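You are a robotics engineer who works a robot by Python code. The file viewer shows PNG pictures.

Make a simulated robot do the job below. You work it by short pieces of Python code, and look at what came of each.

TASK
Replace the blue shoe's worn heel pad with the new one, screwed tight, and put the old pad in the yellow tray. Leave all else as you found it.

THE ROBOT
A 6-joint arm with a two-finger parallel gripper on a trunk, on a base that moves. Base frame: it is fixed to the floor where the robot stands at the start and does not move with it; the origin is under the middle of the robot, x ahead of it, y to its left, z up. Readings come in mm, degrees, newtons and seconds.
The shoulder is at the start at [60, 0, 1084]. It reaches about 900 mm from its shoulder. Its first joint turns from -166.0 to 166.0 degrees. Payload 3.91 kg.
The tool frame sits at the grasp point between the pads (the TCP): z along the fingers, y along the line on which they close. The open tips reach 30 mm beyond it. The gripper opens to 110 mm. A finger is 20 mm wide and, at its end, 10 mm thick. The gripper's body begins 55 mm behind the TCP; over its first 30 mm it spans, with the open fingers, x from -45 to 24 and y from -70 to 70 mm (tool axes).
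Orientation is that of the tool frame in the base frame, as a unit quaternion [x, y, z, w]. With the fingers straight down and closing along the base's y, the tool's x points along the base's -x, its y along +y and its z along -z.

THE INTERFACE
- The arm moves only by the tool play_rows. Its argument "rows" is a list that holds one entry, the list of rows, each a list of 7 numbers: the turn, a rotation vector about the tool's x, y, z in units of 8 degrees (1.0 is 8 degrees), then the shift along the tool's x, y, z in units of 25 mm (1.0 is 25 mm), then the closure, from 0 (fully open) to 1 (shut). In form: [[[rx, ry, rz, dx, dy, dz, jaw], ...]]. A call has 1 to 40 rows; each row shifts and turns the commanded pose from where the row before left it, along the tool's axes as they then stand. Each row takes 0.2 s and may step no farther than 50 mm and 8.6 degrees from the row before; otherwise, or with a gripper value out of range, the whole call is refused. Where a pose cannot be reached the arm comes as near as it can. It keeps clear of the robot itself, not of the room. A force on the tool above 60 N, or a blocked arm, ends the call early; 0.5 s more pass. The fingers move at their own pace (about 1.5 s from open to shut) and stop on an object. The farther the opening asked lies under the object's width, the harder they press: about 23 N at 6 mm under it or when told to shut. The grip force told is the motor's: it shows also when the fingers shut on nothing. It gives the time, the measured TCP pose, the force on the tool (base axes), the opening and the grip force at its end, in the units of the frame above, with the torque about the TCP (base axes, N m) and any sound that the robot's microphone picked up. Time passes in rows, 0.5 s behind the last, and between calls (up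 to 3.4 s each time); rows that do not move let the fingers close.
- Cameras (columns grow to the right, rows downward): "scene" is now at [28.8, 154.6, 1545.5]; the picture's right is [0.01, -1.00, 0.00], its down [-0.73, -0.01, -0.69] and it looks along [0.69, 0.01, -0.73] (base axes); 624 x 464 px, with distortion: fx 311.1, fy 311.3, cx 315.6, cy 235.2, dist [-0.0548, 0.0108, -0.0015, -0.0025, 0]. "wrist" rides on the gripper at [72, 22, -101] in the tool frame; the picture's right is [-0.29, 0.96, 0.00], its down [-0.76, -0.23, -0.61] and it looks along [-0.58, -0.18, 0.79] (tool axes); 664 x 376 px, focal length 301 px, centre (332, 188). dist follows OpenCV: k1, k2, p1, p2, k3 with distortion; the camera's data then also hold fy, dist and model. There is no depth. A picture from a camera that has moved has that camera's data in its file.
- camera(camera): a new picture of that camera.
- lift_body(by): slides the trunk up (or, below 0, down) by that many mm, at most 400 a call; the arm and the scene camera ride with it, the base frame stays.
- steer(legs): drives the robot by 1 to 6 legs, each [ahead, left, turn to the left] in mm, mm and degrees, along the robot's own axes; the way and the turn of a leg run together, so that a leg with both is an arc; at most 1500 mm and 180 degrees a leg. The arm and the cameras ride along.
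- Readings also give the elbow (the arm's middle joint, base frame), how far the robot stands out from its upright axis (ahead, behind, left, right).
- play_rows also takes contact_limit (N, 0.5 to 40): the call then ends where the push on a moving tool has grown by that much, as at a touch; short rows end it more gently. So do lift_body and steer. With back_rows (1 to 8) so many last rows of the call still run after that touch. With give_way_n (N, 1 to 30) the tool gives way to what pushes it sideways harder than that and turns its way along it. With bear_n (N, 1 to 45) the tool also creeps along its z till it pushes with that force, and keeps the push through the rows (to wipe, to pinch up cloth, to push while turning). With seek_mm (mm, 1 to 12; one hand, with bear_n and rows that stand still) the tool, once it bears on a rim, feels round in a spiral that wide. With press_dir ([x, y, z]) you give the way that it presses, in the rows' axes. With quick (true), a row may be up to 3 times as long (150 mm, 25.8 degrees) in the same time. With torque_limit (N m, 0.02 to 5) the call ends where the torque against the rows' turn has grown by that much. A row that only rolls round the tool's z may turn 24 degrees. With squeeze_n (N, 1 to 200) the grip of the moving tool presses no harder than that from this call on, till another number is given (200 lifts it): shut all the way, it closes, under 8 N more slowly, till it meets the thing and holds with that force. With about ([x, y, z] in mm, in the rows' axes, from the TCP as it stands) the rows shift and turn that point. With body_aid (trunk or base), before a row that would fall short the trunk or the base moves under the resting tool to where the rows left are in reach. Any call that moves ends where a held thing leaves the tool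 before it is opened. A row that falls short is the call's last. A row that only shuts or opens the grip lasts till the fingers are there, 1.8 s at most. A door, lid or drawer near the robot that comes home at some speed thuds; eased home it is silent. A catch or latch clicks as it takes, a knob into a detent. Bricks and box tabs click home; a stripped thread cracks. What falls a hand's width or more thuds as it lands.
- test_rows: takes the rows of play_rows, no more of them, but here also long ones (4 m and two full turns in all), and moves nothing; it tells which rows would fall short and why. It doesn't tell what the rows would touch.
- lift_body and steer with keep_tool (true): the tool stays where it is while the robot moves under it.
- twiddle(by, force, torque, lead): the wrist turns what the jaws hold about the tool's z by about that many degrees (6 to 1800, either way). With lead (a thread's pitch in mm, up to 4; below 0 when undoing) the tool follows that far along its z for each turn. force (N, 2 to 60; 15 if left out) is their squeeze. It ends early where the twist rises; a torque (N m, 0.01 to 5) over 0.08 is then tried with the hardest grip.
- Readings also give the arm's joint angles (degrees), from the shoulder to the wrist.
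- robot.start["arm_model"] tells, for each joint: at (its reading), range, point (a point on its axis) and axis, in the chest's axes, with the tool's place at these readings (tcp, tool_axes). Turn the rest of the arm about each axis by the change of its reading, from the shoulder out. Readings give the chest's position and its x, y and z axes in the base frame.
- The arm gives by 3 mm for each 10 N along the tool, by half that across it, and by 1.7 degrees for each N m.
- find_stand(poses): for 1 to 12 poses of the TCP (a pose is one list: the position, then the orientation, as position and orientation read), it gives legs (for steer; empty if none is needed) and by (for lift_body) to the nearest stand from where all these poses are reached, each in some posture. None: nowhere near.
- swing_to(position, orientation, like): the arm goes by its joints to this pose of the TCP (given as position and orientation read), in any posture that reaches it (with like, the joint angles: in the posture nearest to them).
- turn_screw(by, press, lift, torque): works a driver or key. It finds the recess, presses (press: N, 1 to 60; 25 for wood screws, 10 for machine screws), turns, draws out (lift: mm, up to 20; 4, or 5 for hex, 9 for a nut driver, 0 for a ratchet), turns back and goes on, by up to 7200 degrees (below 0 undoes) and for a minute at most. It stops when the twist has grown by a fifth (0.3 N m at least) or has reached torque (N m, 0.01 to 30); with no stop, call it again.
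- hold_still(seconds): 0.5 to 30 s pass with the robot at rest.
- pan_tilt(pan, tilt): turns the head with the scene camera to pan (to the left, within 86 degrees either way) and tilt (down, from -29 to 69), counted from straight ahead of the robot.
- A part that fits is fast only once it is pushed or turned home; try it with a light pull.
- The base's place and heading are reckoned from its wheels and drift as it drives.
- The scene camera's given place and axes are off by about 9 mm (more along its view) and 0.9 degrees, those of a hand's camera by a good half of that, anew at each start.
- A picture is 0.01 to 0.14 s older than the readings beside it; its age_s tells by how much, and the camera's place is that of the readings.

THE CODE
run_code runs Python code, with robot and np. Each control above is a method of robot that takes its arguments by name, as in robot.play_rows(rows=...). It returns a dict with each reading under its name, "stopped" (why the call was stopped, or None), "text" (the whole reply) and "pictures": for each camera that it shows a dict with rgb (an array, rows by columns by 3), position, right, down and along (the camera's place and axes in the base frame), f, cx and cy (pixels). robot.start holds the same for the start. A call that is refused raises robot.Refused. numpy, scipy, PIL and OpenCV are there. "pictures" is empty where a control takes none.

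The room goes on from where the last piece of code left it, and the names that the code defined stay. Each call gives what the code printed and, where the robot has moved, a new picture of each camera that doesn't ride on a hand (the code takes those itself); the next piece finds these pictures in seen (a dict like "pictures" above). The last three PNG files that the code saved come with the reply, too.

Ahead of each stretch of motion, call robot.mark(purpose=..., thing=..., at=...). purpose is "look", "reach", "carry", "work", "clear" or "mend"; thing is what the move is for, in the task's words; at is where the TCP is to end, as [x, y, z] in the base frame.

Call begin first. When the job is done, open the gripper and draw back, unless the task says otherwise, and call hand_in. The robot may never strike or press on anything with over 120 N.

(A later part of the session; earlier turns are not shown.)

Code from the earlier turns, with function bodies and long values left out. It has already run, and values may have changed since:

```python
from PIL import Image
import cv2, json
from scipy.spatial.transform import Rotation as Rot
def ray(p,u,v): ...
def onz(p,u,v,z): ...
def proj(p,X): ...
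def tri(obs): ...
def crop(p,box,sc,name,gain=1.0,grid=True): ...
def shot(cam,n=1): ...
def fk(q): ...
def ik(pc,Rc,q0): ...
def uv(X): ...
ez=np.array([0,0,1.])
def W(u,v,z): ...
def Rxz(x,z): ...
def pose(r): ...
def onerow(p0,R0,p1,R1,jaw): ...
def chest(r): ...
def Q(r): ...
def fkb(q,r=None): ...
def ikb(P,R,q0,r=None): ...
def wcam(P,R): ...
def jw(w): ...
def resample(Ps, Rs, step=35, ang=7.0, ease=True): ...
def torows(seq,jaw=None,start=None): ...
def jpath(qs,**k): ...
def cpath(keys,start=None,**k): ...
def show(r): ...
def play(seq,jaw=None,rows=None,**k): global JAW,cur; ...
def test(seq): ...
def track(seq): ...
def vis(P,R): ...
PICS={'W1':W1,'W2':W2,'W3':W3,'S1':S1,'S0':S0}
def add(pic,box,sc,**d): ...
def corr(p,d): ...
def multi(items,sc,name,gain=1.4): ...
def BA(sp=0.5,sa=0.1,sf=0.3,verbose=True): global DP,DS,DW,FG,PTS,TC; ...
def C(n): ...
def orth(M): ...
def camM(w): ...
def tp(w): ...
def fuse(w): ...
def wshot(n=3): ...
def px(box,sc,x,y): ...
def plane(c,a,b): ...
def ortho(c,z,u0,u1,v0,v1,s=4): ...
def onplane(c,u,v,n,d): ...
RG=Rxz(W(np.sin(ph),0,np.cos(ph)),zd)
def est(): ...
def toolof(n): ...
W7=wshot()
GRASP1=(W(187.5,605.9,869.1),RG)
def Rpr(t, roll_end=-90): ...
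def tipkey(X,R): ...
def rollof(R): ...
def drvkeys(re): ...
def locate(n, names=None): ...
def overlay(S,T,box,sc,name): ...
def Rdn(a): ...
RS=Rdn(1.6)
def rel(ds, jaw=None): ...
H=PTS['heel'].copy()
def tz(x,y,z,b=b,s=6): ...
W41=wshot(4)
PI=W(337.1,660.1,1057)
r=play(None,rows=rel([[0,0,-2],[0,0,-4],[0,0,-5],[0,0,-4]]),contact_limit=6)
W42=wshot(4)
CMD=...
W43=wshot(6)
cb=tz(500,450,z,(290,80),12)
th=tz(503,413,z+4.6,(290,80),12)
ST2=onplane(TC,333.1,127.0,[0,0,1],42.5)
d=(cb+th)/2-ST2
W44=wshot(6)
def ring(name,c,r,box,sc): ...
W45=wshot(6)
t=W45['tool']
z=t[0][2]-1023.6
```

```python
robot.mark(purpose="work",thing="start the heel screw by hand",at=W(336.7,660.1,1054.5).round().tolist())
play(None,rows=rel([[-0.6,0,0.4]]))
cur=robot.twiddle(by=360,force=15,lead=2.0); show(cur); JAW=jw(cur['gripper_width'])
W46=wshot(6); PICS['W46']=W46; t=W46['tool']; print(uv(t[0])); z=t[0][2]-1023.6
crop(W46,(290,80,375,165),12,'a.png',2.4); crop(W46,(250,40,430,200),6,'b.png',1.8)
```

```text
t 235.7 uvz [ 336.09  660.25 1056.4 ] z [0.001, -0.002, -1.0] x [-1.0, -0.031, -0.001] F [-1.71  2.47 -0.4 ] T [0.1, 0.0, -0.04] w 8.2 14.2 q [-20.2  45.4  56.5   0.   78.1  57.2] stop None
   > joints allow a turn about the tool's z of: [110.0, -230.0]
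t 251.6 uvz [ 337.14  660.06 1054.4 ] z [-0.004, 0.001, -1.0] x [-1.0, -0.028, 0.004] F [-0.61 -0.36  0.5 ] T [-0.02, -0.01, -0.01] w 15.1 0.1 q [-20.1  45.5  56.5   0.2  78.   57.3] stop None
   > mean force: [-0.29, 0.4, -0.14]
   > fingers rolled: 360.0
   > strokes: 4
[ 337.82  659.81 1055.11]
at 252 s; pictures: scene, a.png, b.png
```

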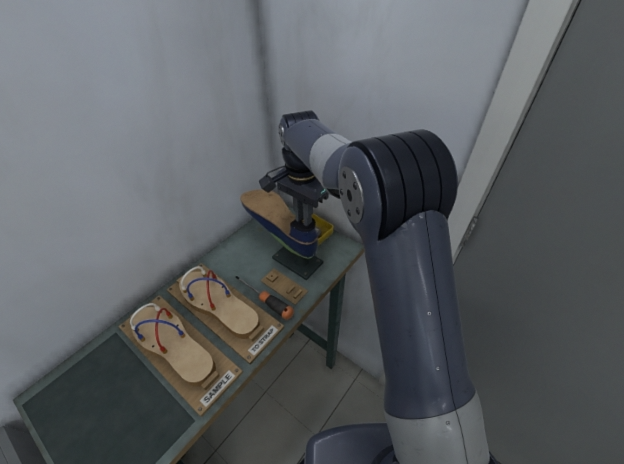

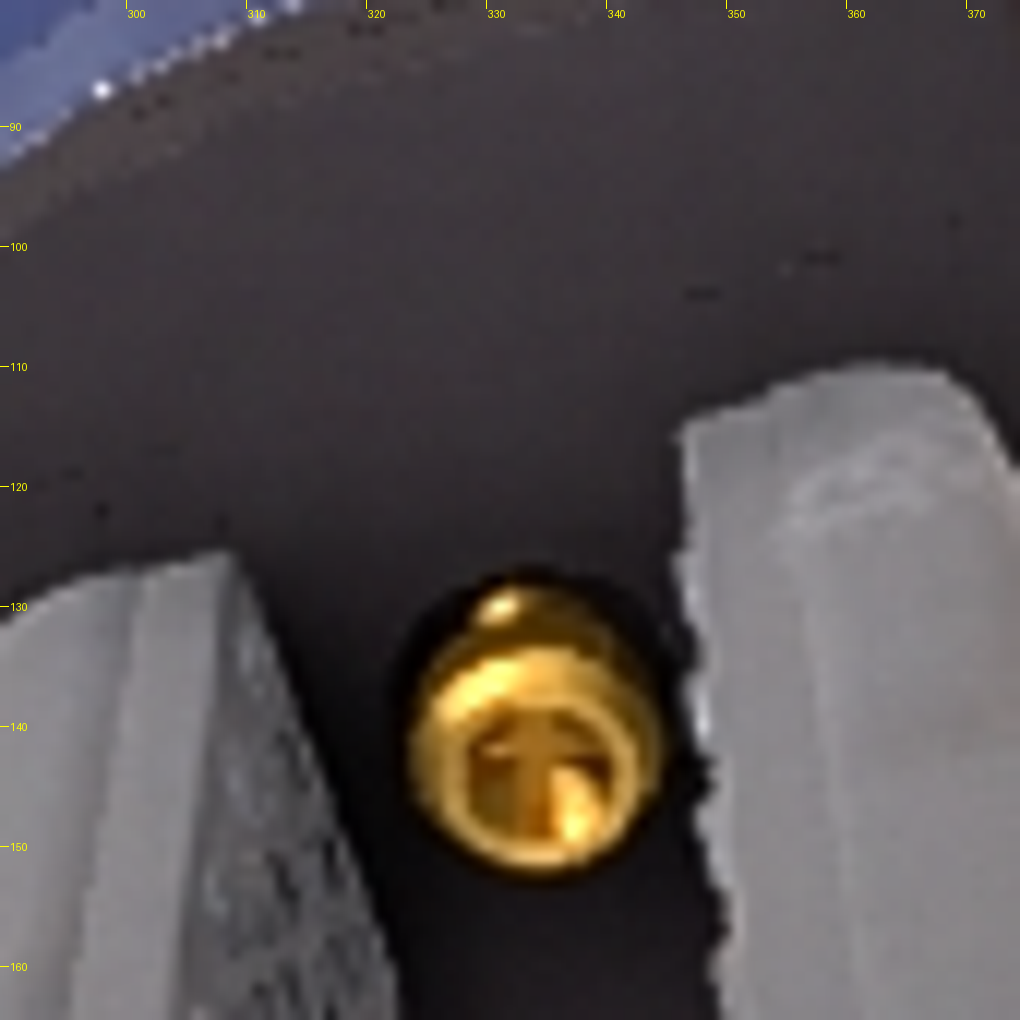

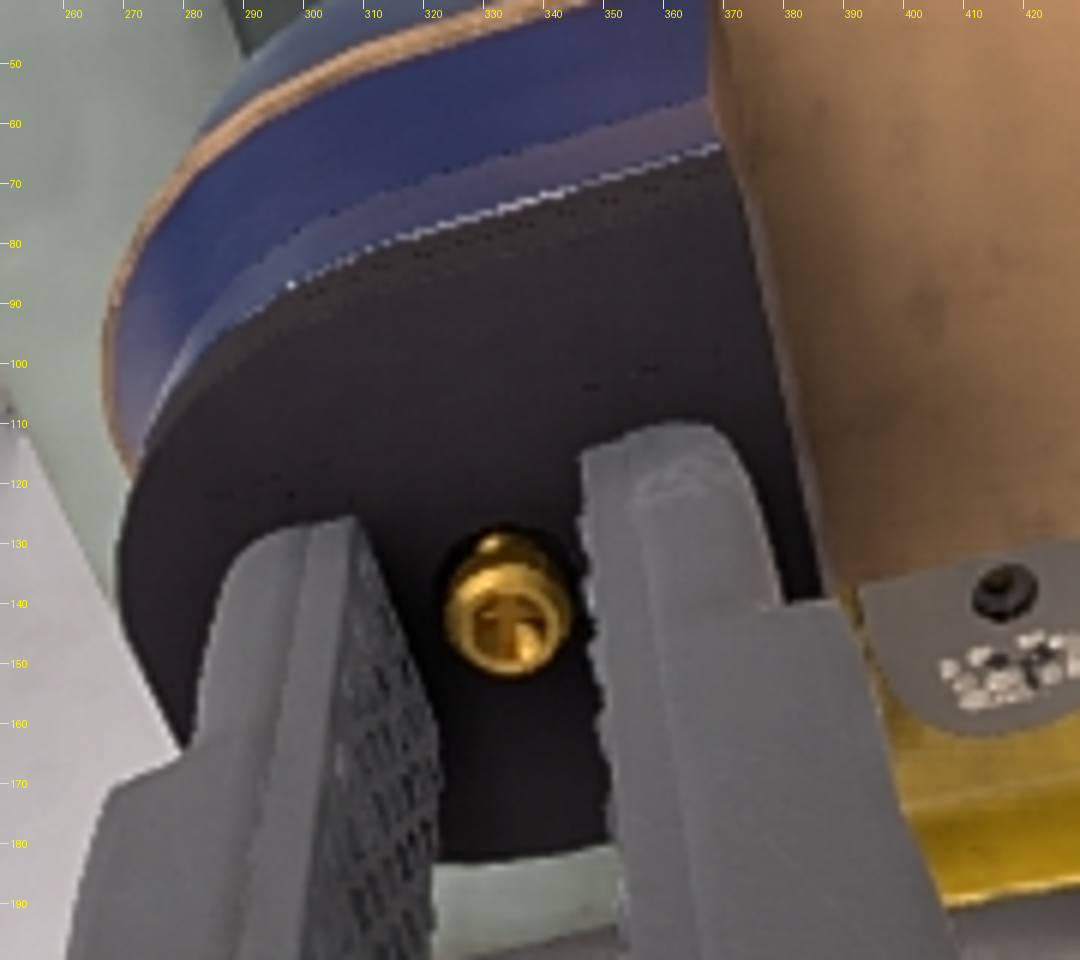

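```python
PG2=W(188.3,605.2,868.8)
robot.mark(purpose="clear",thing="heel screw",at=W(337,660,1078).round().tolist())
play(None,rows=rel([[0,0,-7],[0,0,-16]],jw(15.5)),squeeze_n=200)
W47=wshot(5); PICS['W47']=W47; crop(W47,(260,50,420,200),6.5,'b.png',1.6)
robot.mark(purpose="reach",thing="screwdriver",at=PG2.round().tolist())
s0=(W(337.3,660,1077.8),W47['tool'][1])
keys=[(W(272,632,1088),Rpr(.8)),(W(218,607,1050),Rpr(.5)),(W(194,600,980),Rpr(.18)),(PG2+W(0,-2,50),RG),(PG2+W(0,-1,32),RG)]
seq=cpath(keys,start=s0,ang=8)+[(PG2+W(0,-1,28),RG)]; test(seq)
play(None,rows=torows(seq,jw(42),start=s0)); CMD=seq[-1]
W48=wshot(4); PICS['W48']=W48; print(uv(W48['tool'][0]),uv(CMD[0]))
crop(W48,(270,20,520,270),4,'a.png',1.4)
for n in ('blk','bBL','bBR','hang','nk','speck','kBL','kFL'): print(n,((proj(C('W48'),PTS[n])[0]+.5-[270,20])*4).round(0))
```

```text
t 252.5 uvz [ 337.38  660.25 1078.8 ] z [-0.004, 0.001, -1.0] x [-1.0, -0.028, 0.004] F [ 0.34 -1.39 -0.2 ] T [0.0, 0.0, 0.01] w 15.1 0.1 q [-20.1  44.4  54.3   0.2  81.3  57.2] stop None
   > joints allow a turn about the tool's z of: [110.0, -230.0]
19 rows: every row is in reach
t 256.6 uvz [188.36 603.79 897.4 ] z [-0.018, 0.997, -0.07] x [0.174, 0.072, 0.982] F [0.48 0.51 1.  ] T [0.01, 0.01, 0.02] w 41.9 0.1 q [-18.1  68.9 117.3 145.9  91.2   6.6] stop None
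   > joints allow a turn about the tool's z of: [160.0, -170.0]
[187.58 603.89 897.78] [188.3 604.2 896.8]
blk [677. 266.]
bBL [505. 326.]
bBR [808. 184.]
hang [310. 838.]
nk [307. 277.]
speck [361. 216.]
kBL [586. 270.]
kFL [626. 334.]
at 257 s; pictures: scene, b.png, a.png
```

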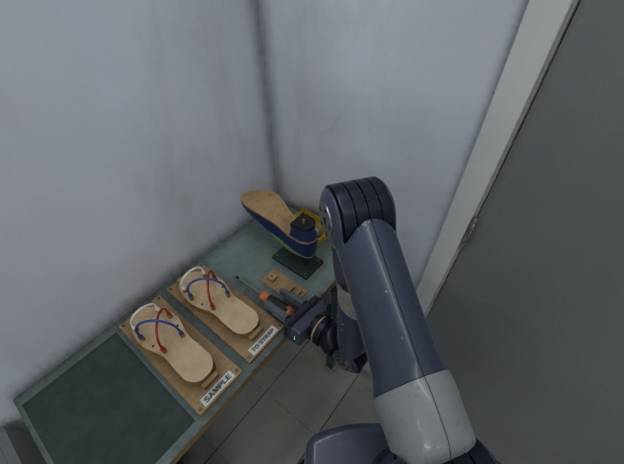

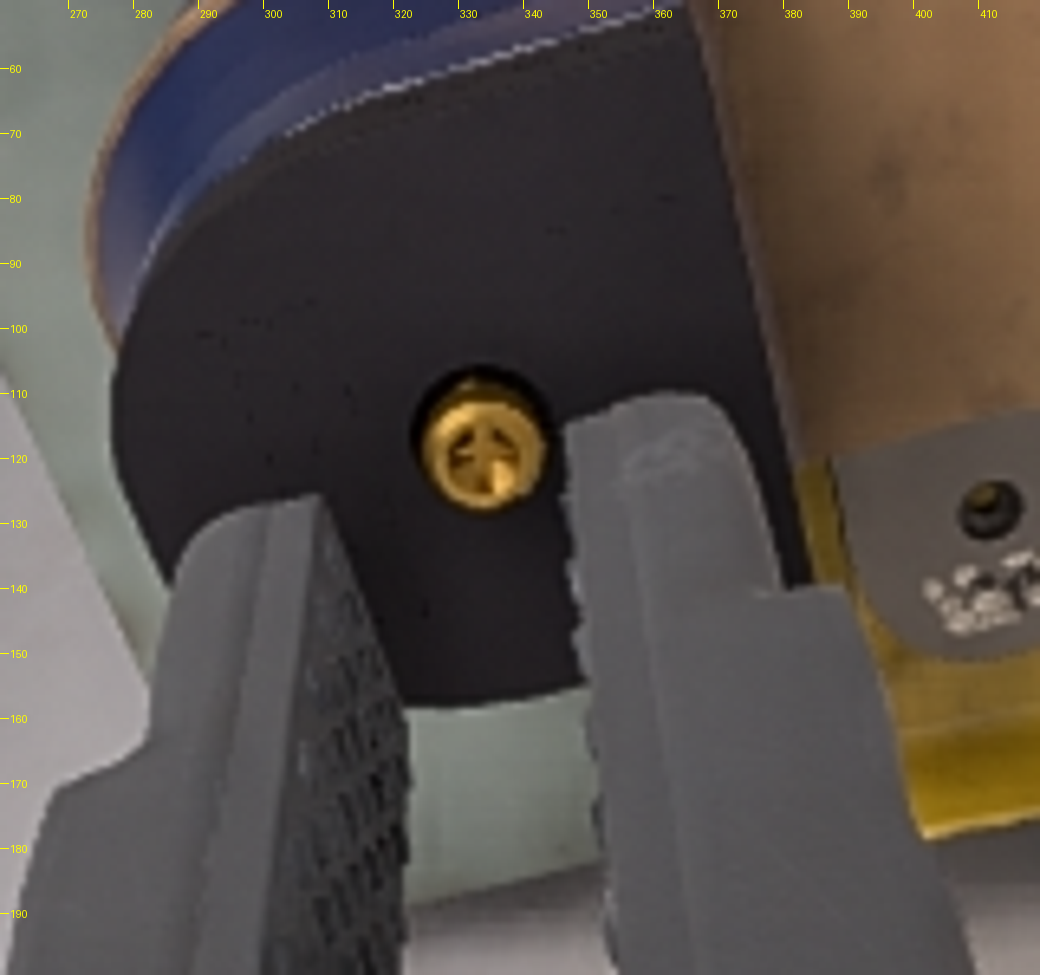

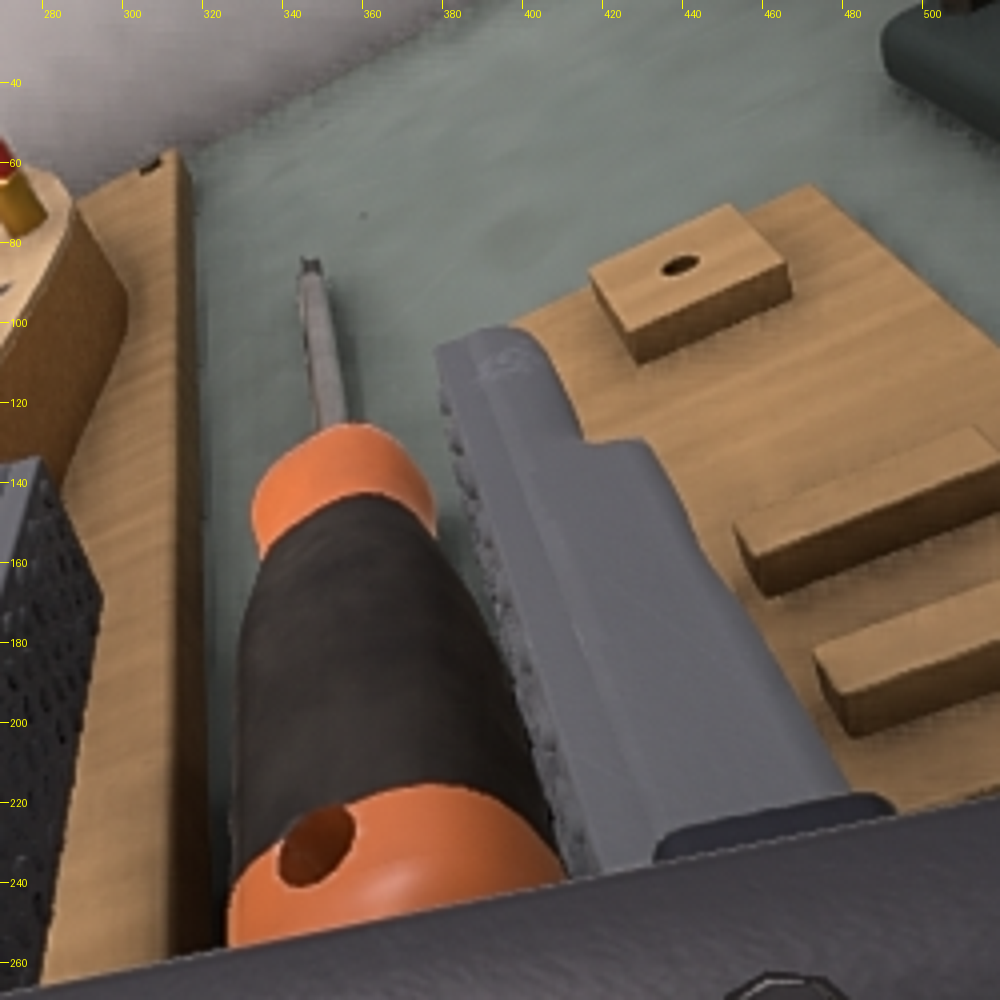

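```python
add('W48',(270,20),4,blk=(680,265),bBR=(810,183),speck=(363,216),kBL=(588,270),kFL=(629,335),bolt2=(149,165)); t=locate('W48'); print(uv(t[0]))
print('hang now',uv(onz(C('W48'),*px((270,20),4,316,846),PTS['hang'][2])),'was',uv(PTS['hang']))
s0=((t[0]+CMD[0])/2,RG)
seq=cpath([(PG2+4*ez,RG)],start=s0,step=5,ease=False)+[(PG2+2*ez,RG),(PG2,RG)]
r=play(None,rows=torows(seq,jw(42),start=s0),contact_limit=4)
if not r['stopped']: play(None,rows=[[0,0,0,0,0,0,1.0]])
W49=wshot(4); PICS['W49']=W49; print(uv(W49['tool'][0]))
crop(W49,(0,0,664,376),1.6,'a.png',1.3); multi([(W7,(318,45,348,75)),(W49,(318,45,348,75))],14,'b.png',1.5)
```

```text
W48 dp [-0.23 -0.07  0.24  0.01 -0.03  0.04] rms 0.13
[187.28 604.13 897.82]
hang now [184.59 592.27 881.29] was [184.39 593.14 881.29]
t 258.6 uvz [188.31 604.65 870.7 ] z [-0.017, 0.997, -0.073] x [0.174, 0.075, 0.982] F [ 0.28  0.61 -0.3 ] T [-0.01, 0.03, 0.03] w 41.9 0.1 q [-18.   73.8 114.4 145.8  92.7   5.5] stop stopped in row 7: the force on the tool changed by as much as was asked; the commanded pose now lies on the row's line, as far along as the tool got
   > joints allow a turn about the tool's z of: [160.0, -170.0]
   > stopped in row 7: the force on the tool changed by as much as was asked; the commanded pose now lies on the row's line, as far along as the tool got
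[188.1  604.85 871.35]
at 259 s; pictures: scene, a.png, b.png
```

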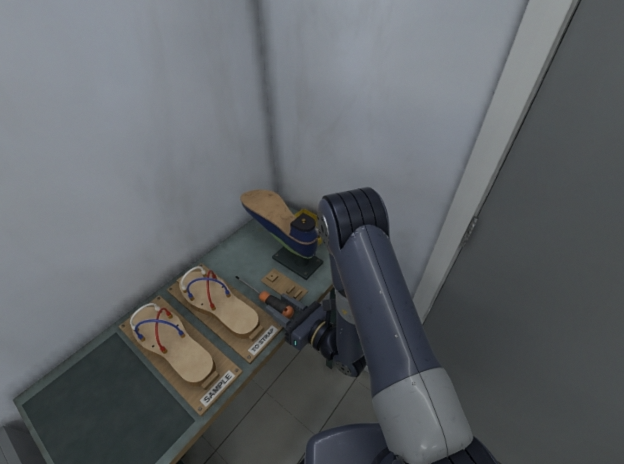

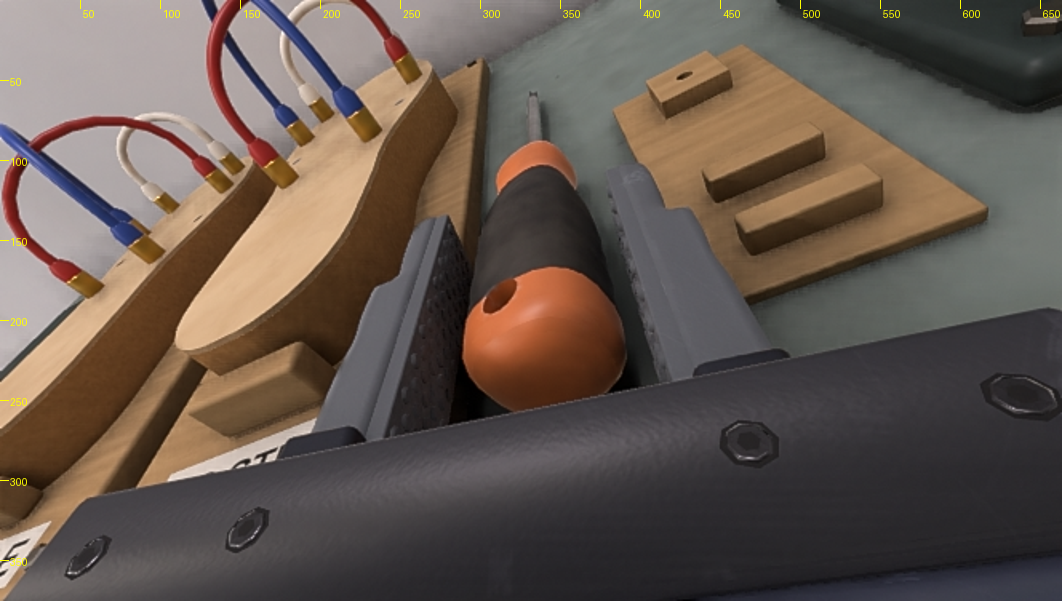

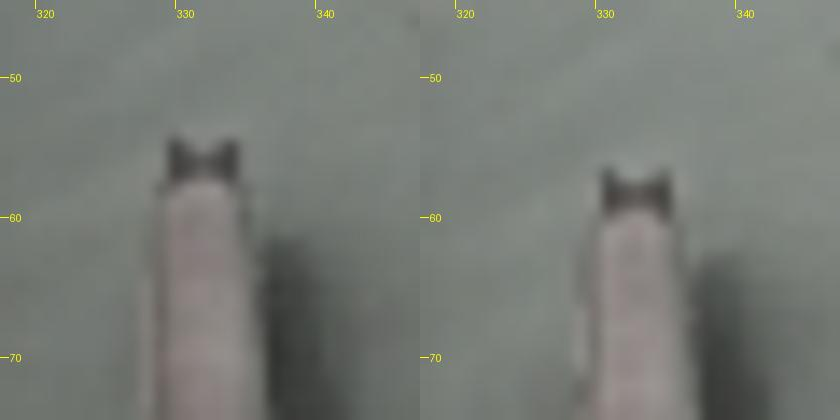

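```python
t=W49['tool']
rows=[[0,0,0,0,0,0,jw(37.5)]]+torows([(t[0]+W(-0.3,0,-1),RG),(t[0]+W(-0.5,0,-2.0),RG)],jw(37.5),start=(t[0],RG))
play(None,rows=rows,contact_limit=4)
play(None,rows=[[0,0,0,0,0,0,1.0]])
W50=wshot(4); PICS['W50']=W50; print(uv(W50['tool'][0]))
crop(W50,(0,0,664,376),1.6,'a.png',1.3); multi([(W7,(318,45,348,75)),(W50,(318,45,348,75))],14,'b.png',1.5)
```

```text
t 259.9 uvz [187.74 605.85 869.9 ] z [-0.015, 0.997, -0.072] x [0.172, 0.074, 0.982] F [ 0.75 -0.3   0.1 ] T [-0.02, -0.01, -0.01] w 37.2 0.0 q [-18.2  74.1 114.2 146.   92.7   5.5] stop None
   > joints allow a turn about the tool's z of: [160.0, -170.0]
t 260.5 uvz [187.55 605.44 869.7 ] z [-0.02, 0.997, -0.071] x [0.174, 0.074, 0.982] F [-0.55  0.2   2.2 ] T [0.04, -0.05, 0.0] w 33.4 22.7 q [-18.2  74.1 114.2 146.   92.8   5.4] stop None
   > mean force: [0.78, 0.42, 0.91]
   > joints allow a turn about the tool's z of: [160.0, -170.0]
[187.65 605.37 869.62]
at 261 s; pictures: scene, a.png, b.png
```

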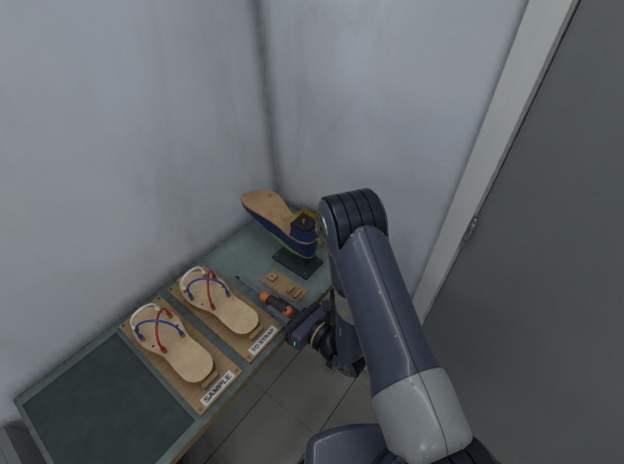

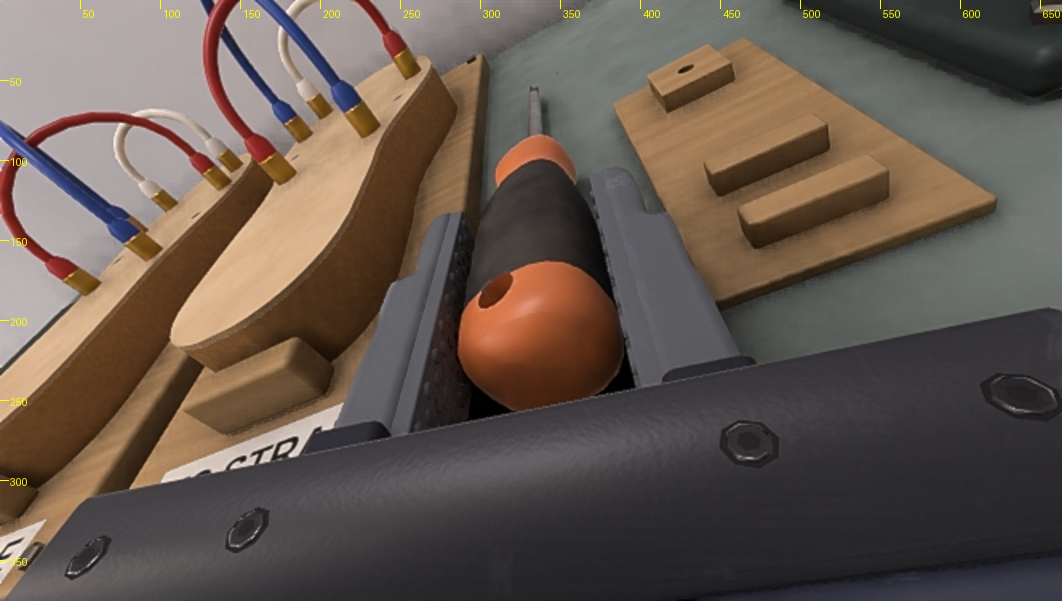

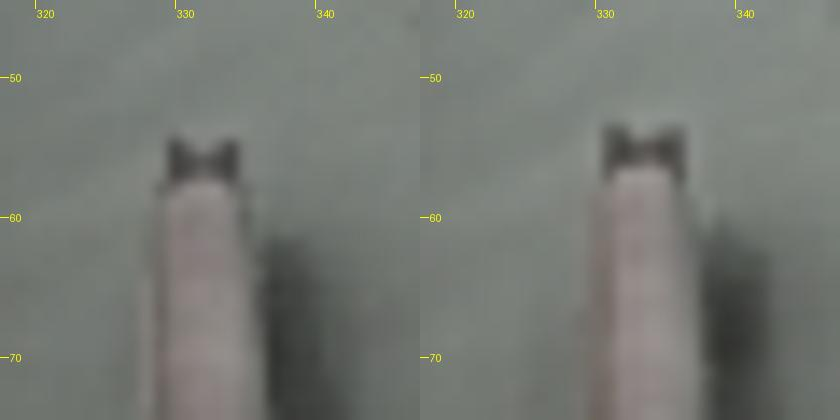

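```python
GRASP2=W50['tool']; tipT=onplane(TC,333.6,54.7,[0,0,1],177.6); print(tipT)
RV2=Rdn(90); HS=W(336.8,660.0,1029.6)
endkey=tipkey(HS+ez*20,RV2)
robot.mark(purpose="carry",thing="screwdriver to the heel screw",at=(HS+ez*183).round().tolist())
s0=(GRASP2[0],RG)
seq=cpath(drvkeys(-180)+[endkey],start=s0,ang=8.3); test(seq)
print([uv(P+R@tipT).round(0).tolist() for P,R in seq[-8:]])
play(None,rows=torows(seq,1.0,start=s0)); CMD=seq[-1]
W51=wshot(5); PICS['W51']=W51; t=W51['tool']; print('tip',uv(t[0]+t[1]@tipT),'screw px',proj(C('W51'),HS))
crop(W51,(305,25,360,80),18,'a.png',1.8)
```

```text
[ -0.61   1.11 177.6 ]
27 rows: every row is in reach
[[246.0, 696.0, 1055.0], [260.0, 691.0, 1056.0], [271.0, 685.0, 1054.0], [282.0, 679.0, 1053.0], [296.0, 673.0, 1051.0], [311.0, 667.0, 1050.0], [328.0, 662.0, 1050.0], [337.0, 660.0, 1050.0]]
t 266.5 uvz [ 339.28  661.39 1226.9 ] z [-0.005, -0.002, -1.0] x [-0.01, -1.0, 0.002] F [ 0.09  0.2  -0.9 ] T [0.03, -0.03, -0.05] w 33.4 22.7 q [-20.   44.4  29.    0.3 106.8 -30.6] stop None
   > joints allow a turn about the tool's z of: [200.0, -140.0]
tip [ 337.38  661.8  1050.06] screw px [[333.32  46.59]]
at 266 s; pictures: scene, a.png
```

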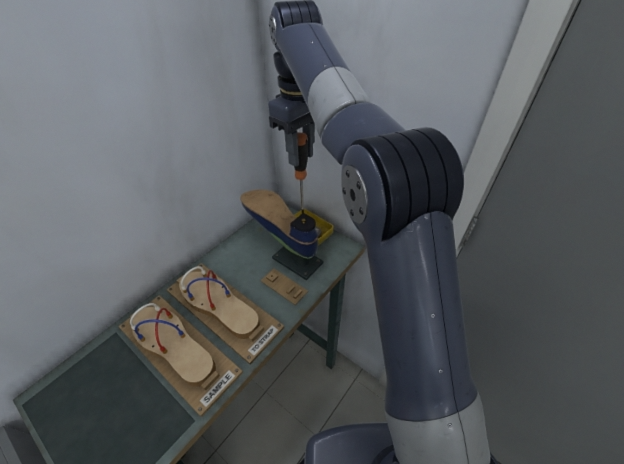

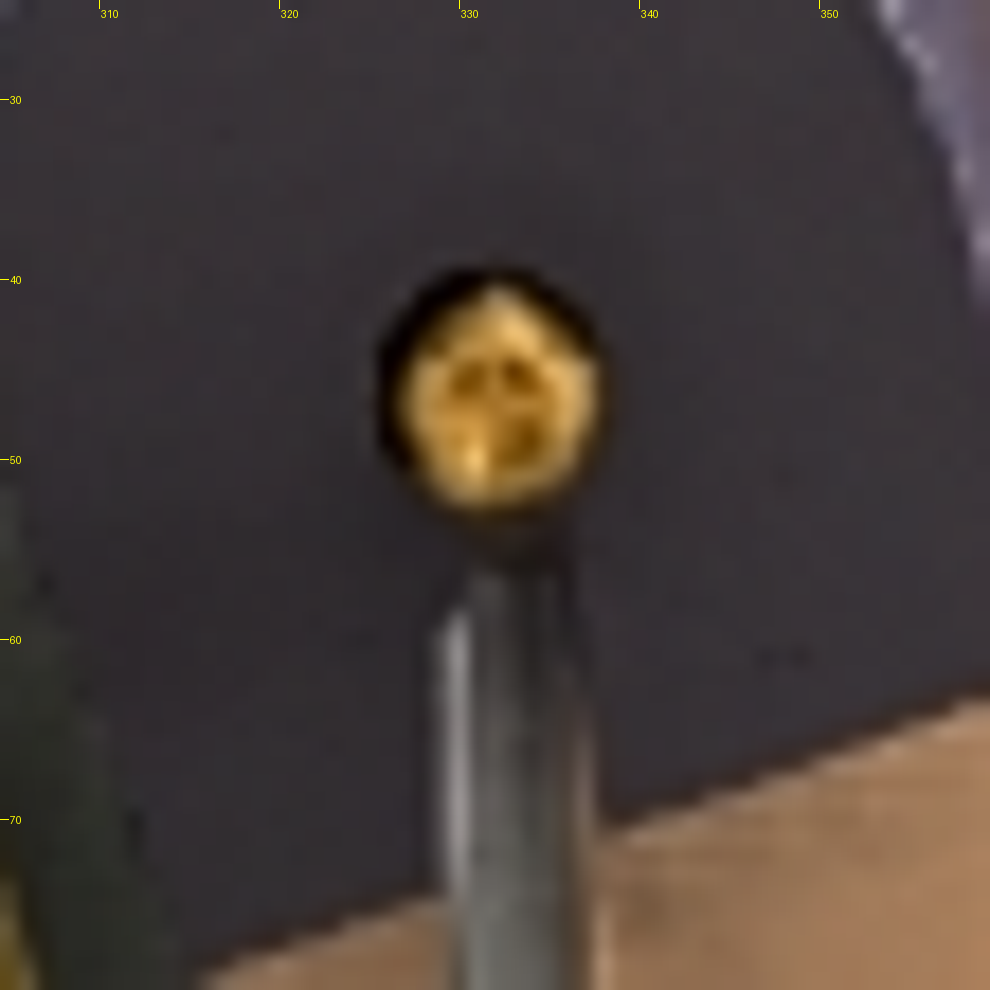

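```python
sT=onplane(TC,332.1,47.3,[0,0,1],t[0][2]-1029.6); d=sT-tipT; print(d)
play(None,rows=rel([[d[0]*.8,d[1]*.8,7],[0,0,5],[0,0,d[2]-17]]))
W52=wshot(5); PICS['W52']=W52; t=W52['tool']; print('tip',uv(t[0]+t[1]@tipT),'ideal',(proj(TC,[tipT[0],tipT[1],t[0][2]-1029.6])[0]+.5-[305,25])*18)
crop(W52,(305,25,360,80),18,'a.png',1.8)
```

```text
[ 1.52 -0.75 20.45]
t 267.8 uvz [ 340.2   658.79 1211.3 ] z [-0.008, -0.003, -1.0] x [0.0, -1.0, 0.003] F [ 0.05 -0.22 -1.1 ] T [-0.01, -0.01, -0.01] w 33.4 22.8 q [-19.8  43.4  33.3   0.3 103.6 -31.4] stop None
   > joints allow a turn about the tool's z of: [200.0, -140.0]
tip [ 337.5   659.25 1033.84] ideal [523.   520.53]
at 268 s; pictures: scene, a.png
```

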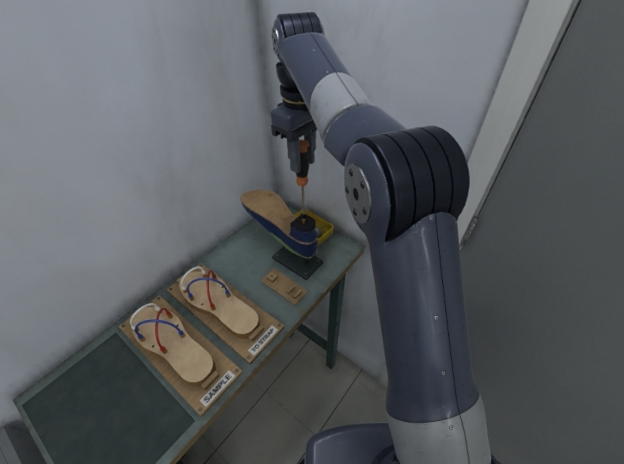

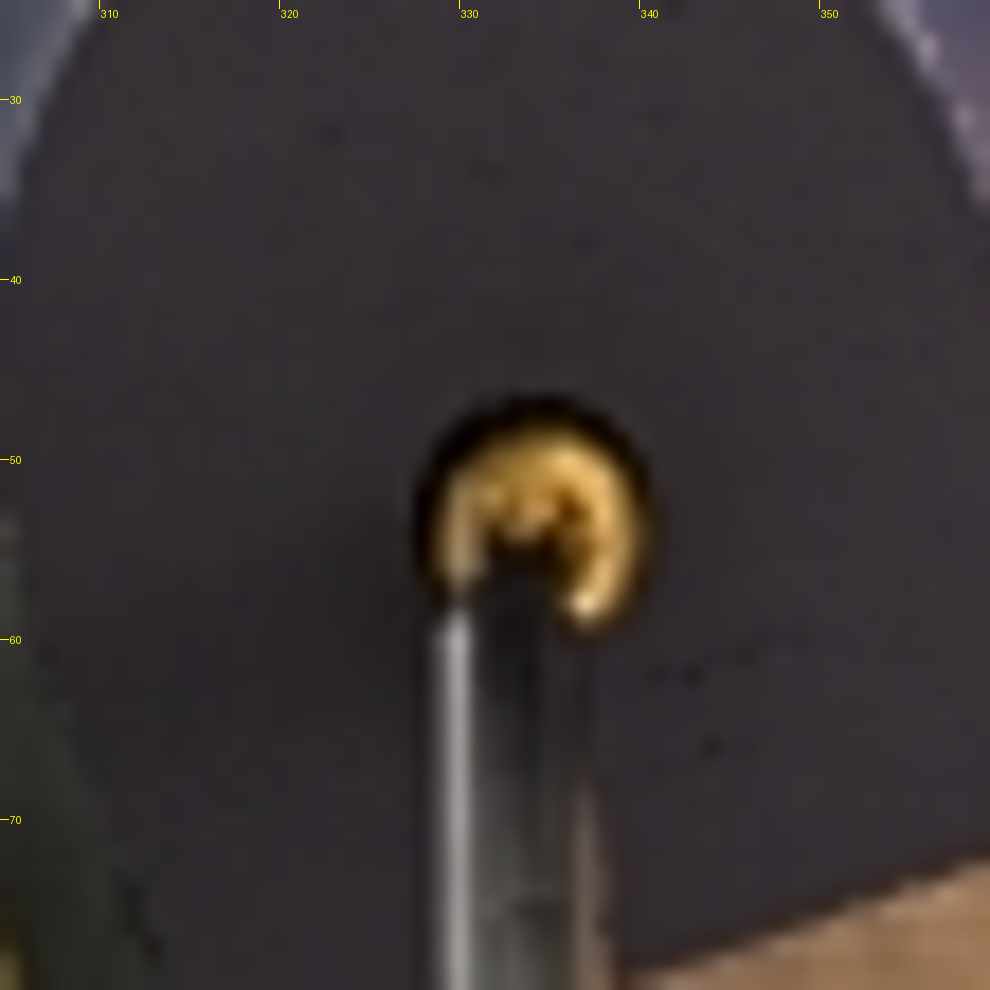

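```python
robot.mark(purpose="work",thing="tighten the heel screw",at=(H+ez*175).round().tolist())
cur=robot.turn_screw(by=2160,press=15,lift=4); show(cur)
W53=wshot(5); PICS['W53']=W53; t=W53['tool']; print('tip',uv(t[0]+t[1]@tipT))
crop(W53,(285,0,385,100),10,'a.png',1.8)
S53=shot('scene',8); crop(S53,(270,170,340,240),12,'b.png',1.8)
```

```text
t 323.6 uvz [ 337.78  660.7  1205.9 ] z [-0.009, -0.002, -1.0] x [-0.341, 0.94, 0.001] F [ 0.05  0.42 -0.7 ] T [0.01, 0.01, -0.01] w 33.4 22.9 q [-20.   43.2  34.5   0.4 102.4 128.9] stop None
   > turned: 858.0
tip [ 337.65  660.22 1028.32]
at 324 s; pictures: scene, a.png, b.png
```

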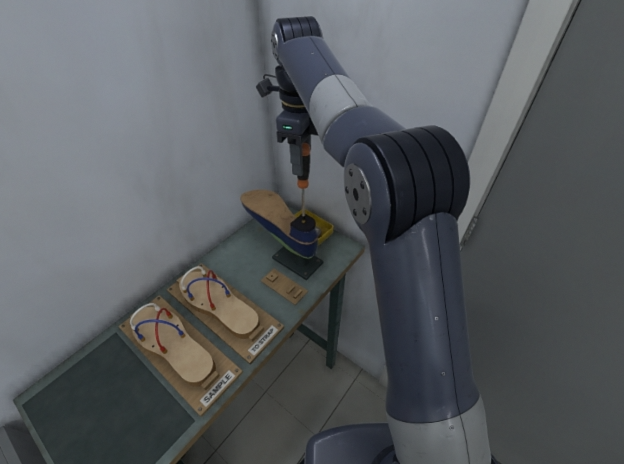

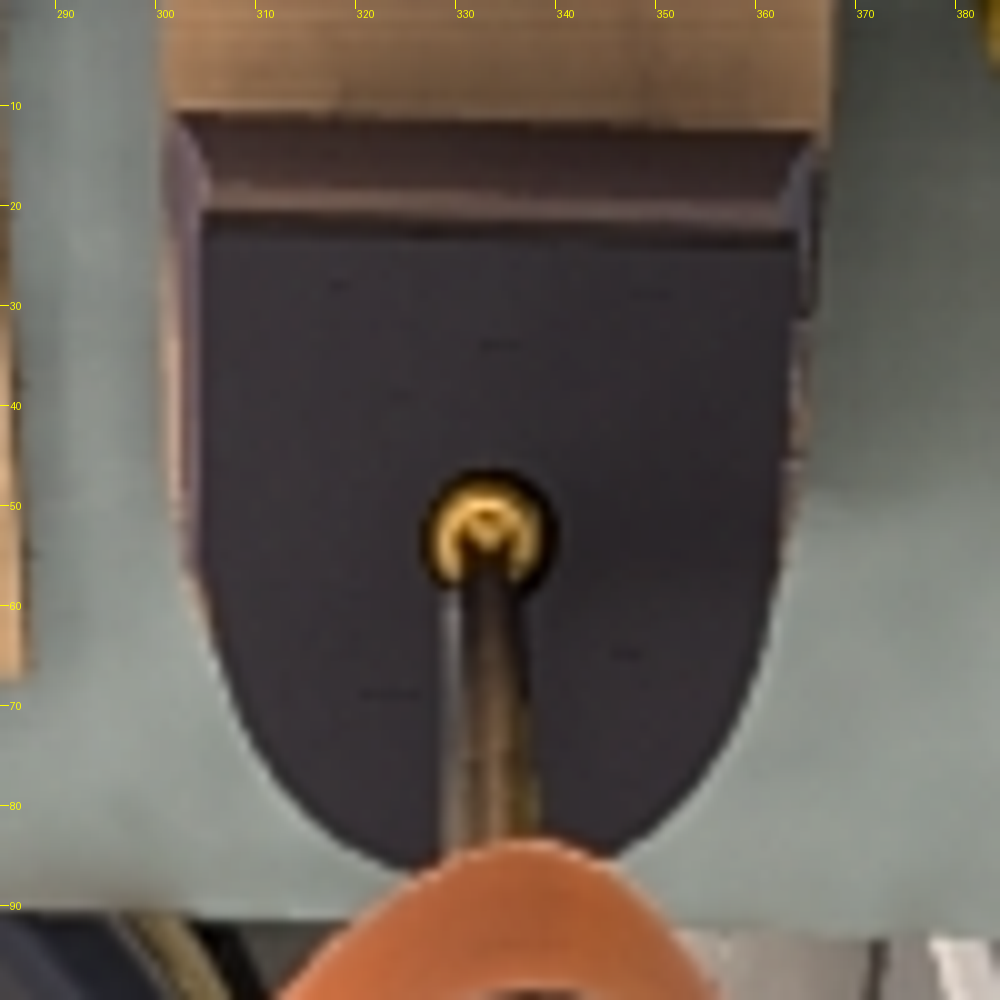

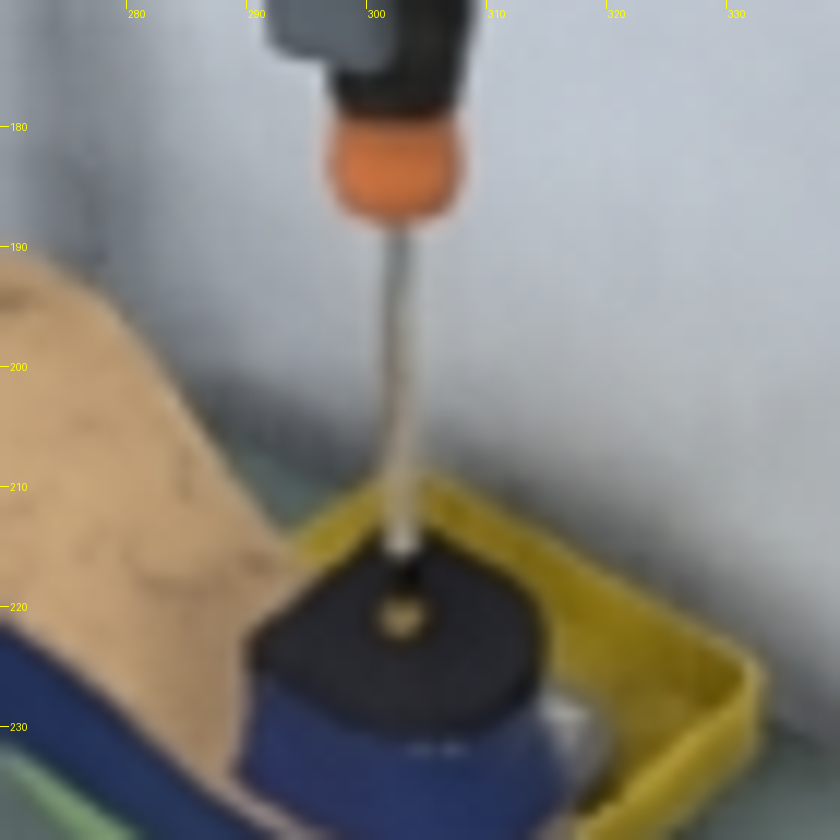

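```python
cur=robot.turn_screw(by=1440,press=15,lift=4); show(cur)
W54=wshot(5); PICS['W54']=W54; t=W54['tool']; print('tip',uv(t[0]+t[1]@tipT))
crop(W54,(285,0,385,100),10,'a.png',1.8); crop(W54,(0,0,664,376),1.6,'c.png',1.3)
S54=shot('scene',8); crop(S54,(270,170,340,240),12,'b.png',1.8)
```

```text
t 358.9 uvz [ 338.53  660.41 1198.  ] z [-0.004, 0.002, -1.0] x [-0.878, -0.479, 0.002] F [-0.77  0.16  1.9 ] T [0.01, 0.09, 0.02] w 33.4 23.4 q [-19.9  42.9  36.6   0.3 100.6  30. ] stop the twist has grown
   > turned: 624.0
   > stopped: the twist has grown
tip [ 337.62  660.85 1019.98]
at 359 s; pictures: scene, a.png, c.png, b.png
```

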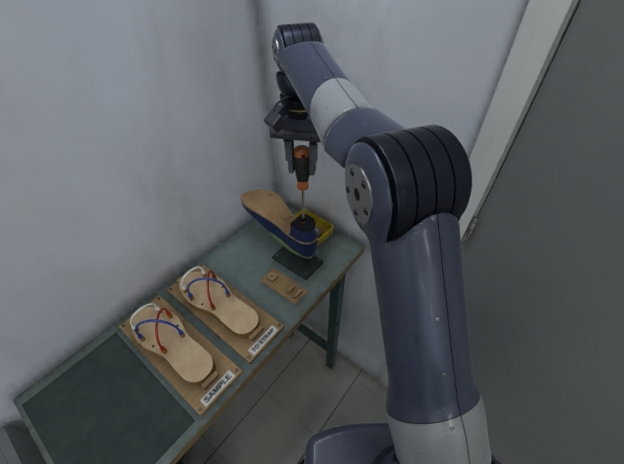

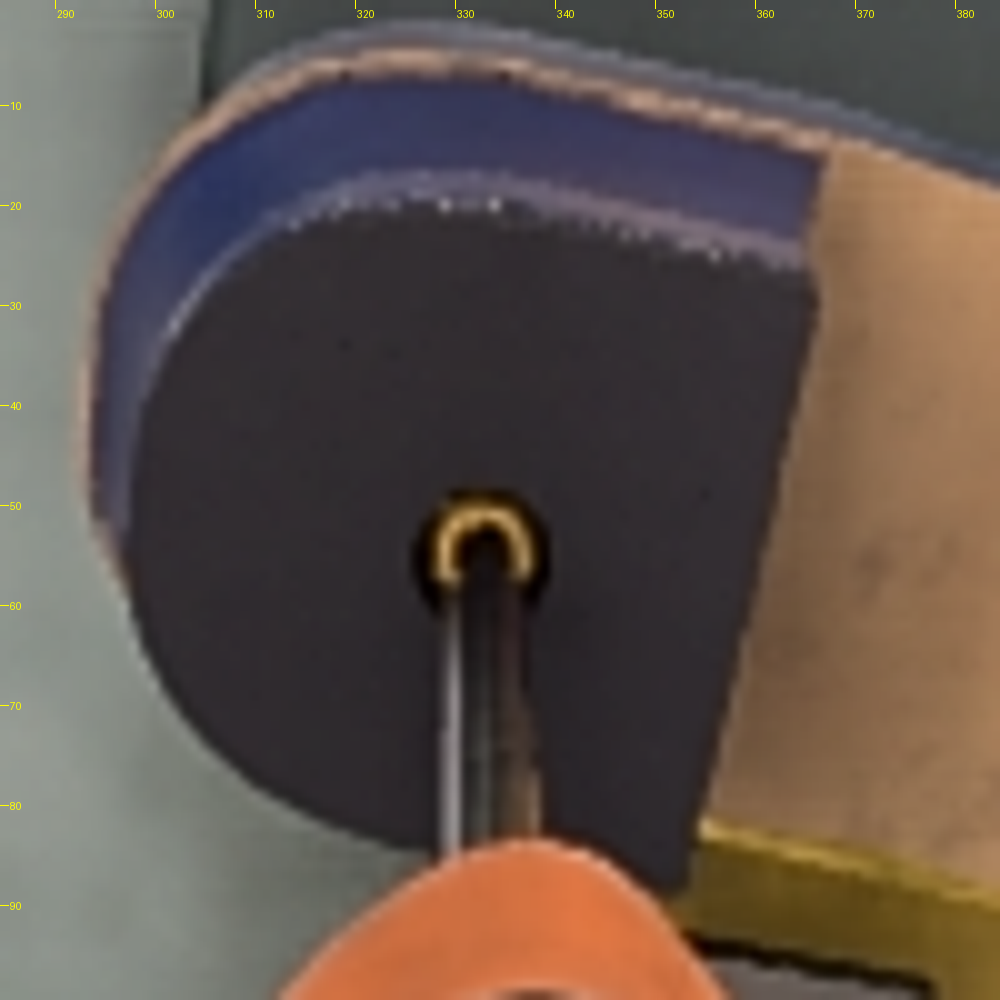

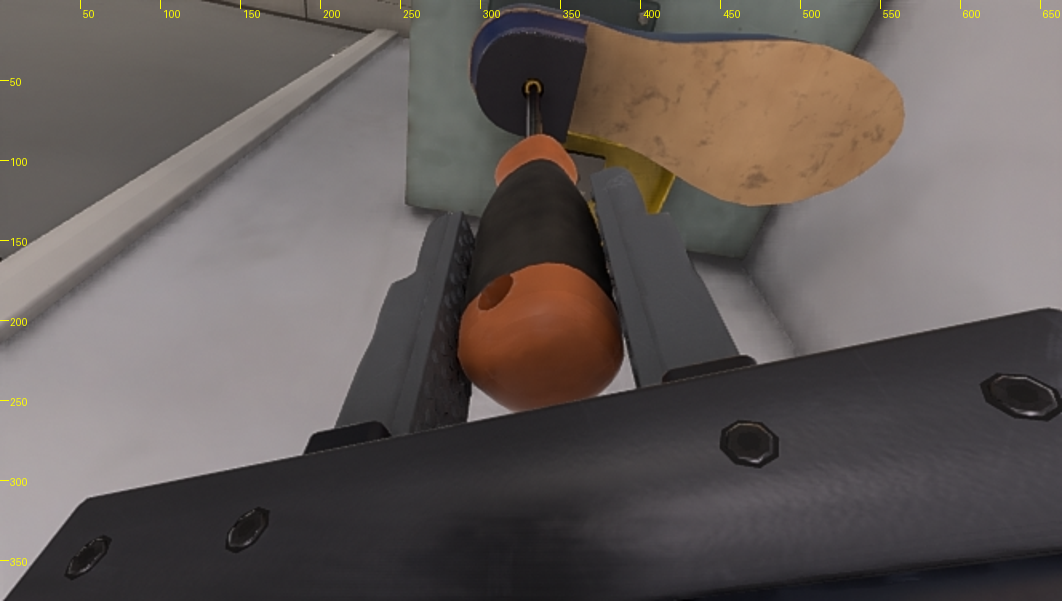

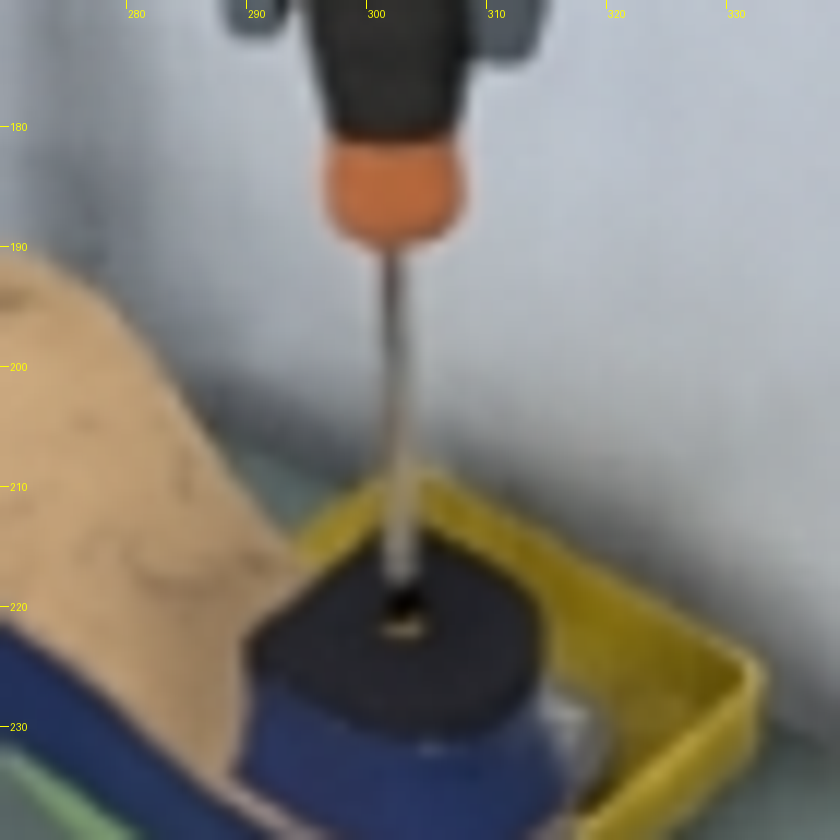

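```python
q6=Q(cur)[5]
rows=[[0,0,0,0,0,0,1.0]]*3+[[0,0,1.2/8,0,0,0,1.0]]*22
r=play(None,rows=rows,bear_n=15,torque_limit=0.4,about=[float(x) for x in tipT])
print('rolled',Q(cur)[5]-q6)
W55=wshot(4); t=W55['tool']; print('tip',uv(t[0]+t[1]@tipT)); crop(W55,(285,0,385,100),10,'a.png',1.8)
```

```text
t 361.6 uvz [ 337.74  661.56 1195.4 ] z [0.002, 0.001, -1.0] x [-0.929, -0.371, -0.002] F [-0.35 -1.17  0.3 ] T [-0.08, 0.06, 0.03] w 33.4 22.9 q [-20.1  42.8  36.6   0.  100.5  37.2] stop stopped in row 11: the torque grew by the amount asked; the commanded pose is now the measured one
   > joints allow a turn about the tool's z of: [130.0, -210.0]
   > stopped in row 11: the torque grew by the amount asked; the commanded pose is now the measured one
rolled 7.200000000000003
tip [ 337.4   662.15 1018.98]
at 362 s; pictures: scene, a.png
```

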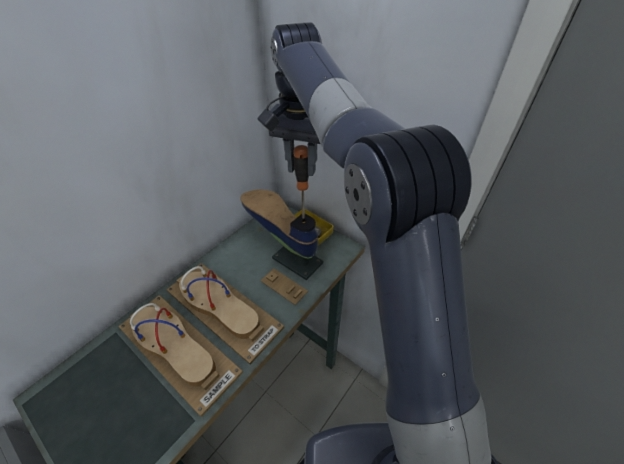

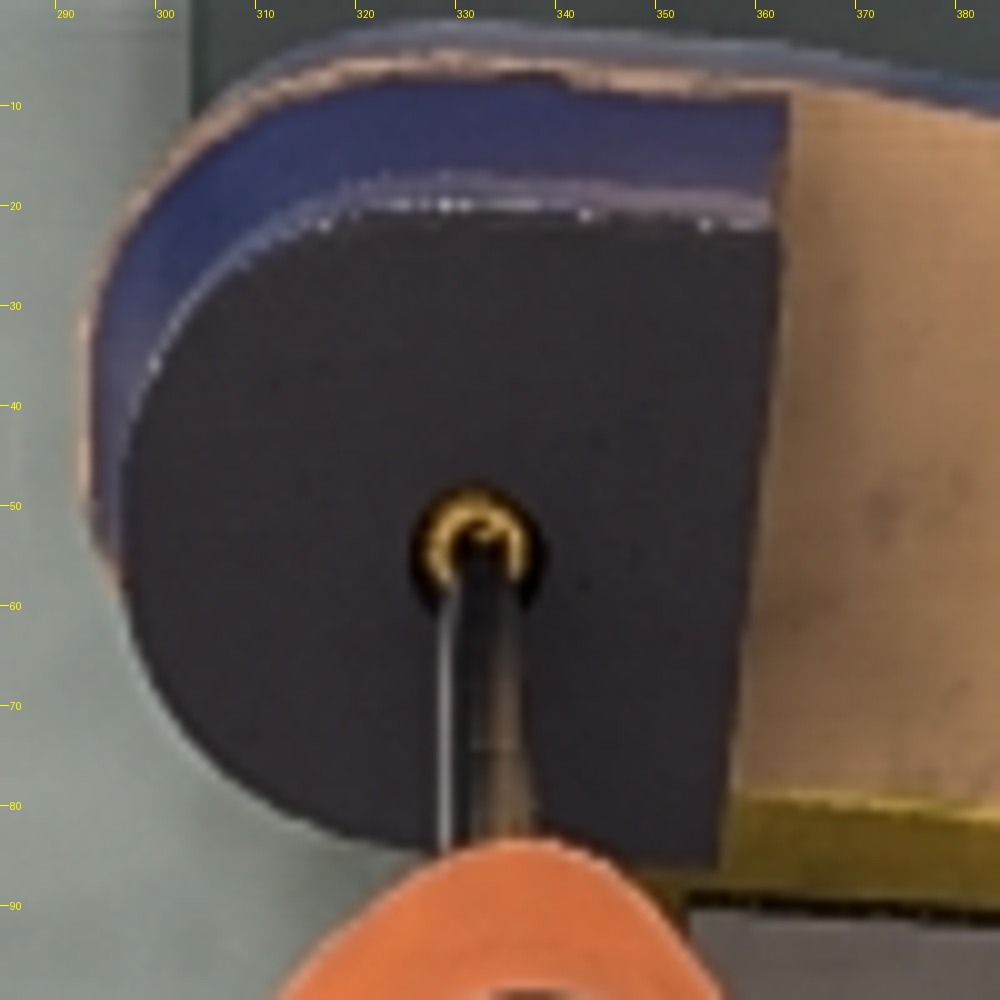

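```python
t=W55['tool']
robot.mark(purpose="carry",thing="screwdriver back to its place",at=GRASP1[0].round().tolist())
seq=[(t[0]+ez*d,t[1]) for d in (2,6,14,24,32)]
play(None,rows=torows(seq,1.0,start=t))
W56=wshot(5); PICS['W56']=W56; t=W56['tool']; crop(W56,(285,0,385,100),10,'a.png',1.8)
re=rollof(t[1]); print(re)
seq=cpath(drvkeys(re)[::-1]+[(GRASP1[0]+ez*20,RG)],start=t,ang=8.3)+[(GRASP1[0]+ez*15,RG)]; test(seq)
play(None,rows=torows(seq,1.0,start=t)); CMD=seq[-1]
W57=wshot(3); PICS['W57']=W57; t=W57['tool']; print(uv(t[0]),np.degrees(Rot.from_matrix(RG.T@t[1]).as_rotvec()))
crop(W57,(0,0,664,376),1.6,'b.png',1.3); multi([(W50,(318,45,348,75)),(W57,(318,45,348,75))],14,'c.png',1.5)
for n in ('blk','bBL','bBR','bFR'): print(n,((proj(C('W57'),PTS[n])[0]+.5)*1.6).round(0))
```

```text
t 363.0 uvz [ 337.31  657.77 1227.9 ] z [-0.001, 0.009, -1.0] x [-0.929, -0.369, -0.003] F [-0.25  0.95 -1.6 ] T [-0.03, 0.02, 0.04] w 33.4 23.2 q [-19.9  43.   31.    0.3 105.4  37. ] stop None
   > joints allow a turn about the tool's z of: [130.0, -210.0]
-111.70300176985305
21 rows: every row is in reach
t 367.6 uvz [187.02 607.07 886.  ] z [-0.02, 0.997, -0.073] x [0.177, 0.075, 0.981] F [ 0.36  0.67 -1.4 ] T [-0.03, 0.01, -0.02] w 33.4 22.5 q [-18.3  70.9 115.9 145.9  91.4   6.5] stop None
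   > joints allow a turn about the tool's z of: [160.0, -170.0]
[186.89 606.74 886.19] [ 0.12 -0.16  0.24]
blk [700. 112.]
bBL [629. 141.]
bBR [756.  79.]
bFR [997. 268.]
at 368 s; pictures: scene, a.png, b.png, c.png
```

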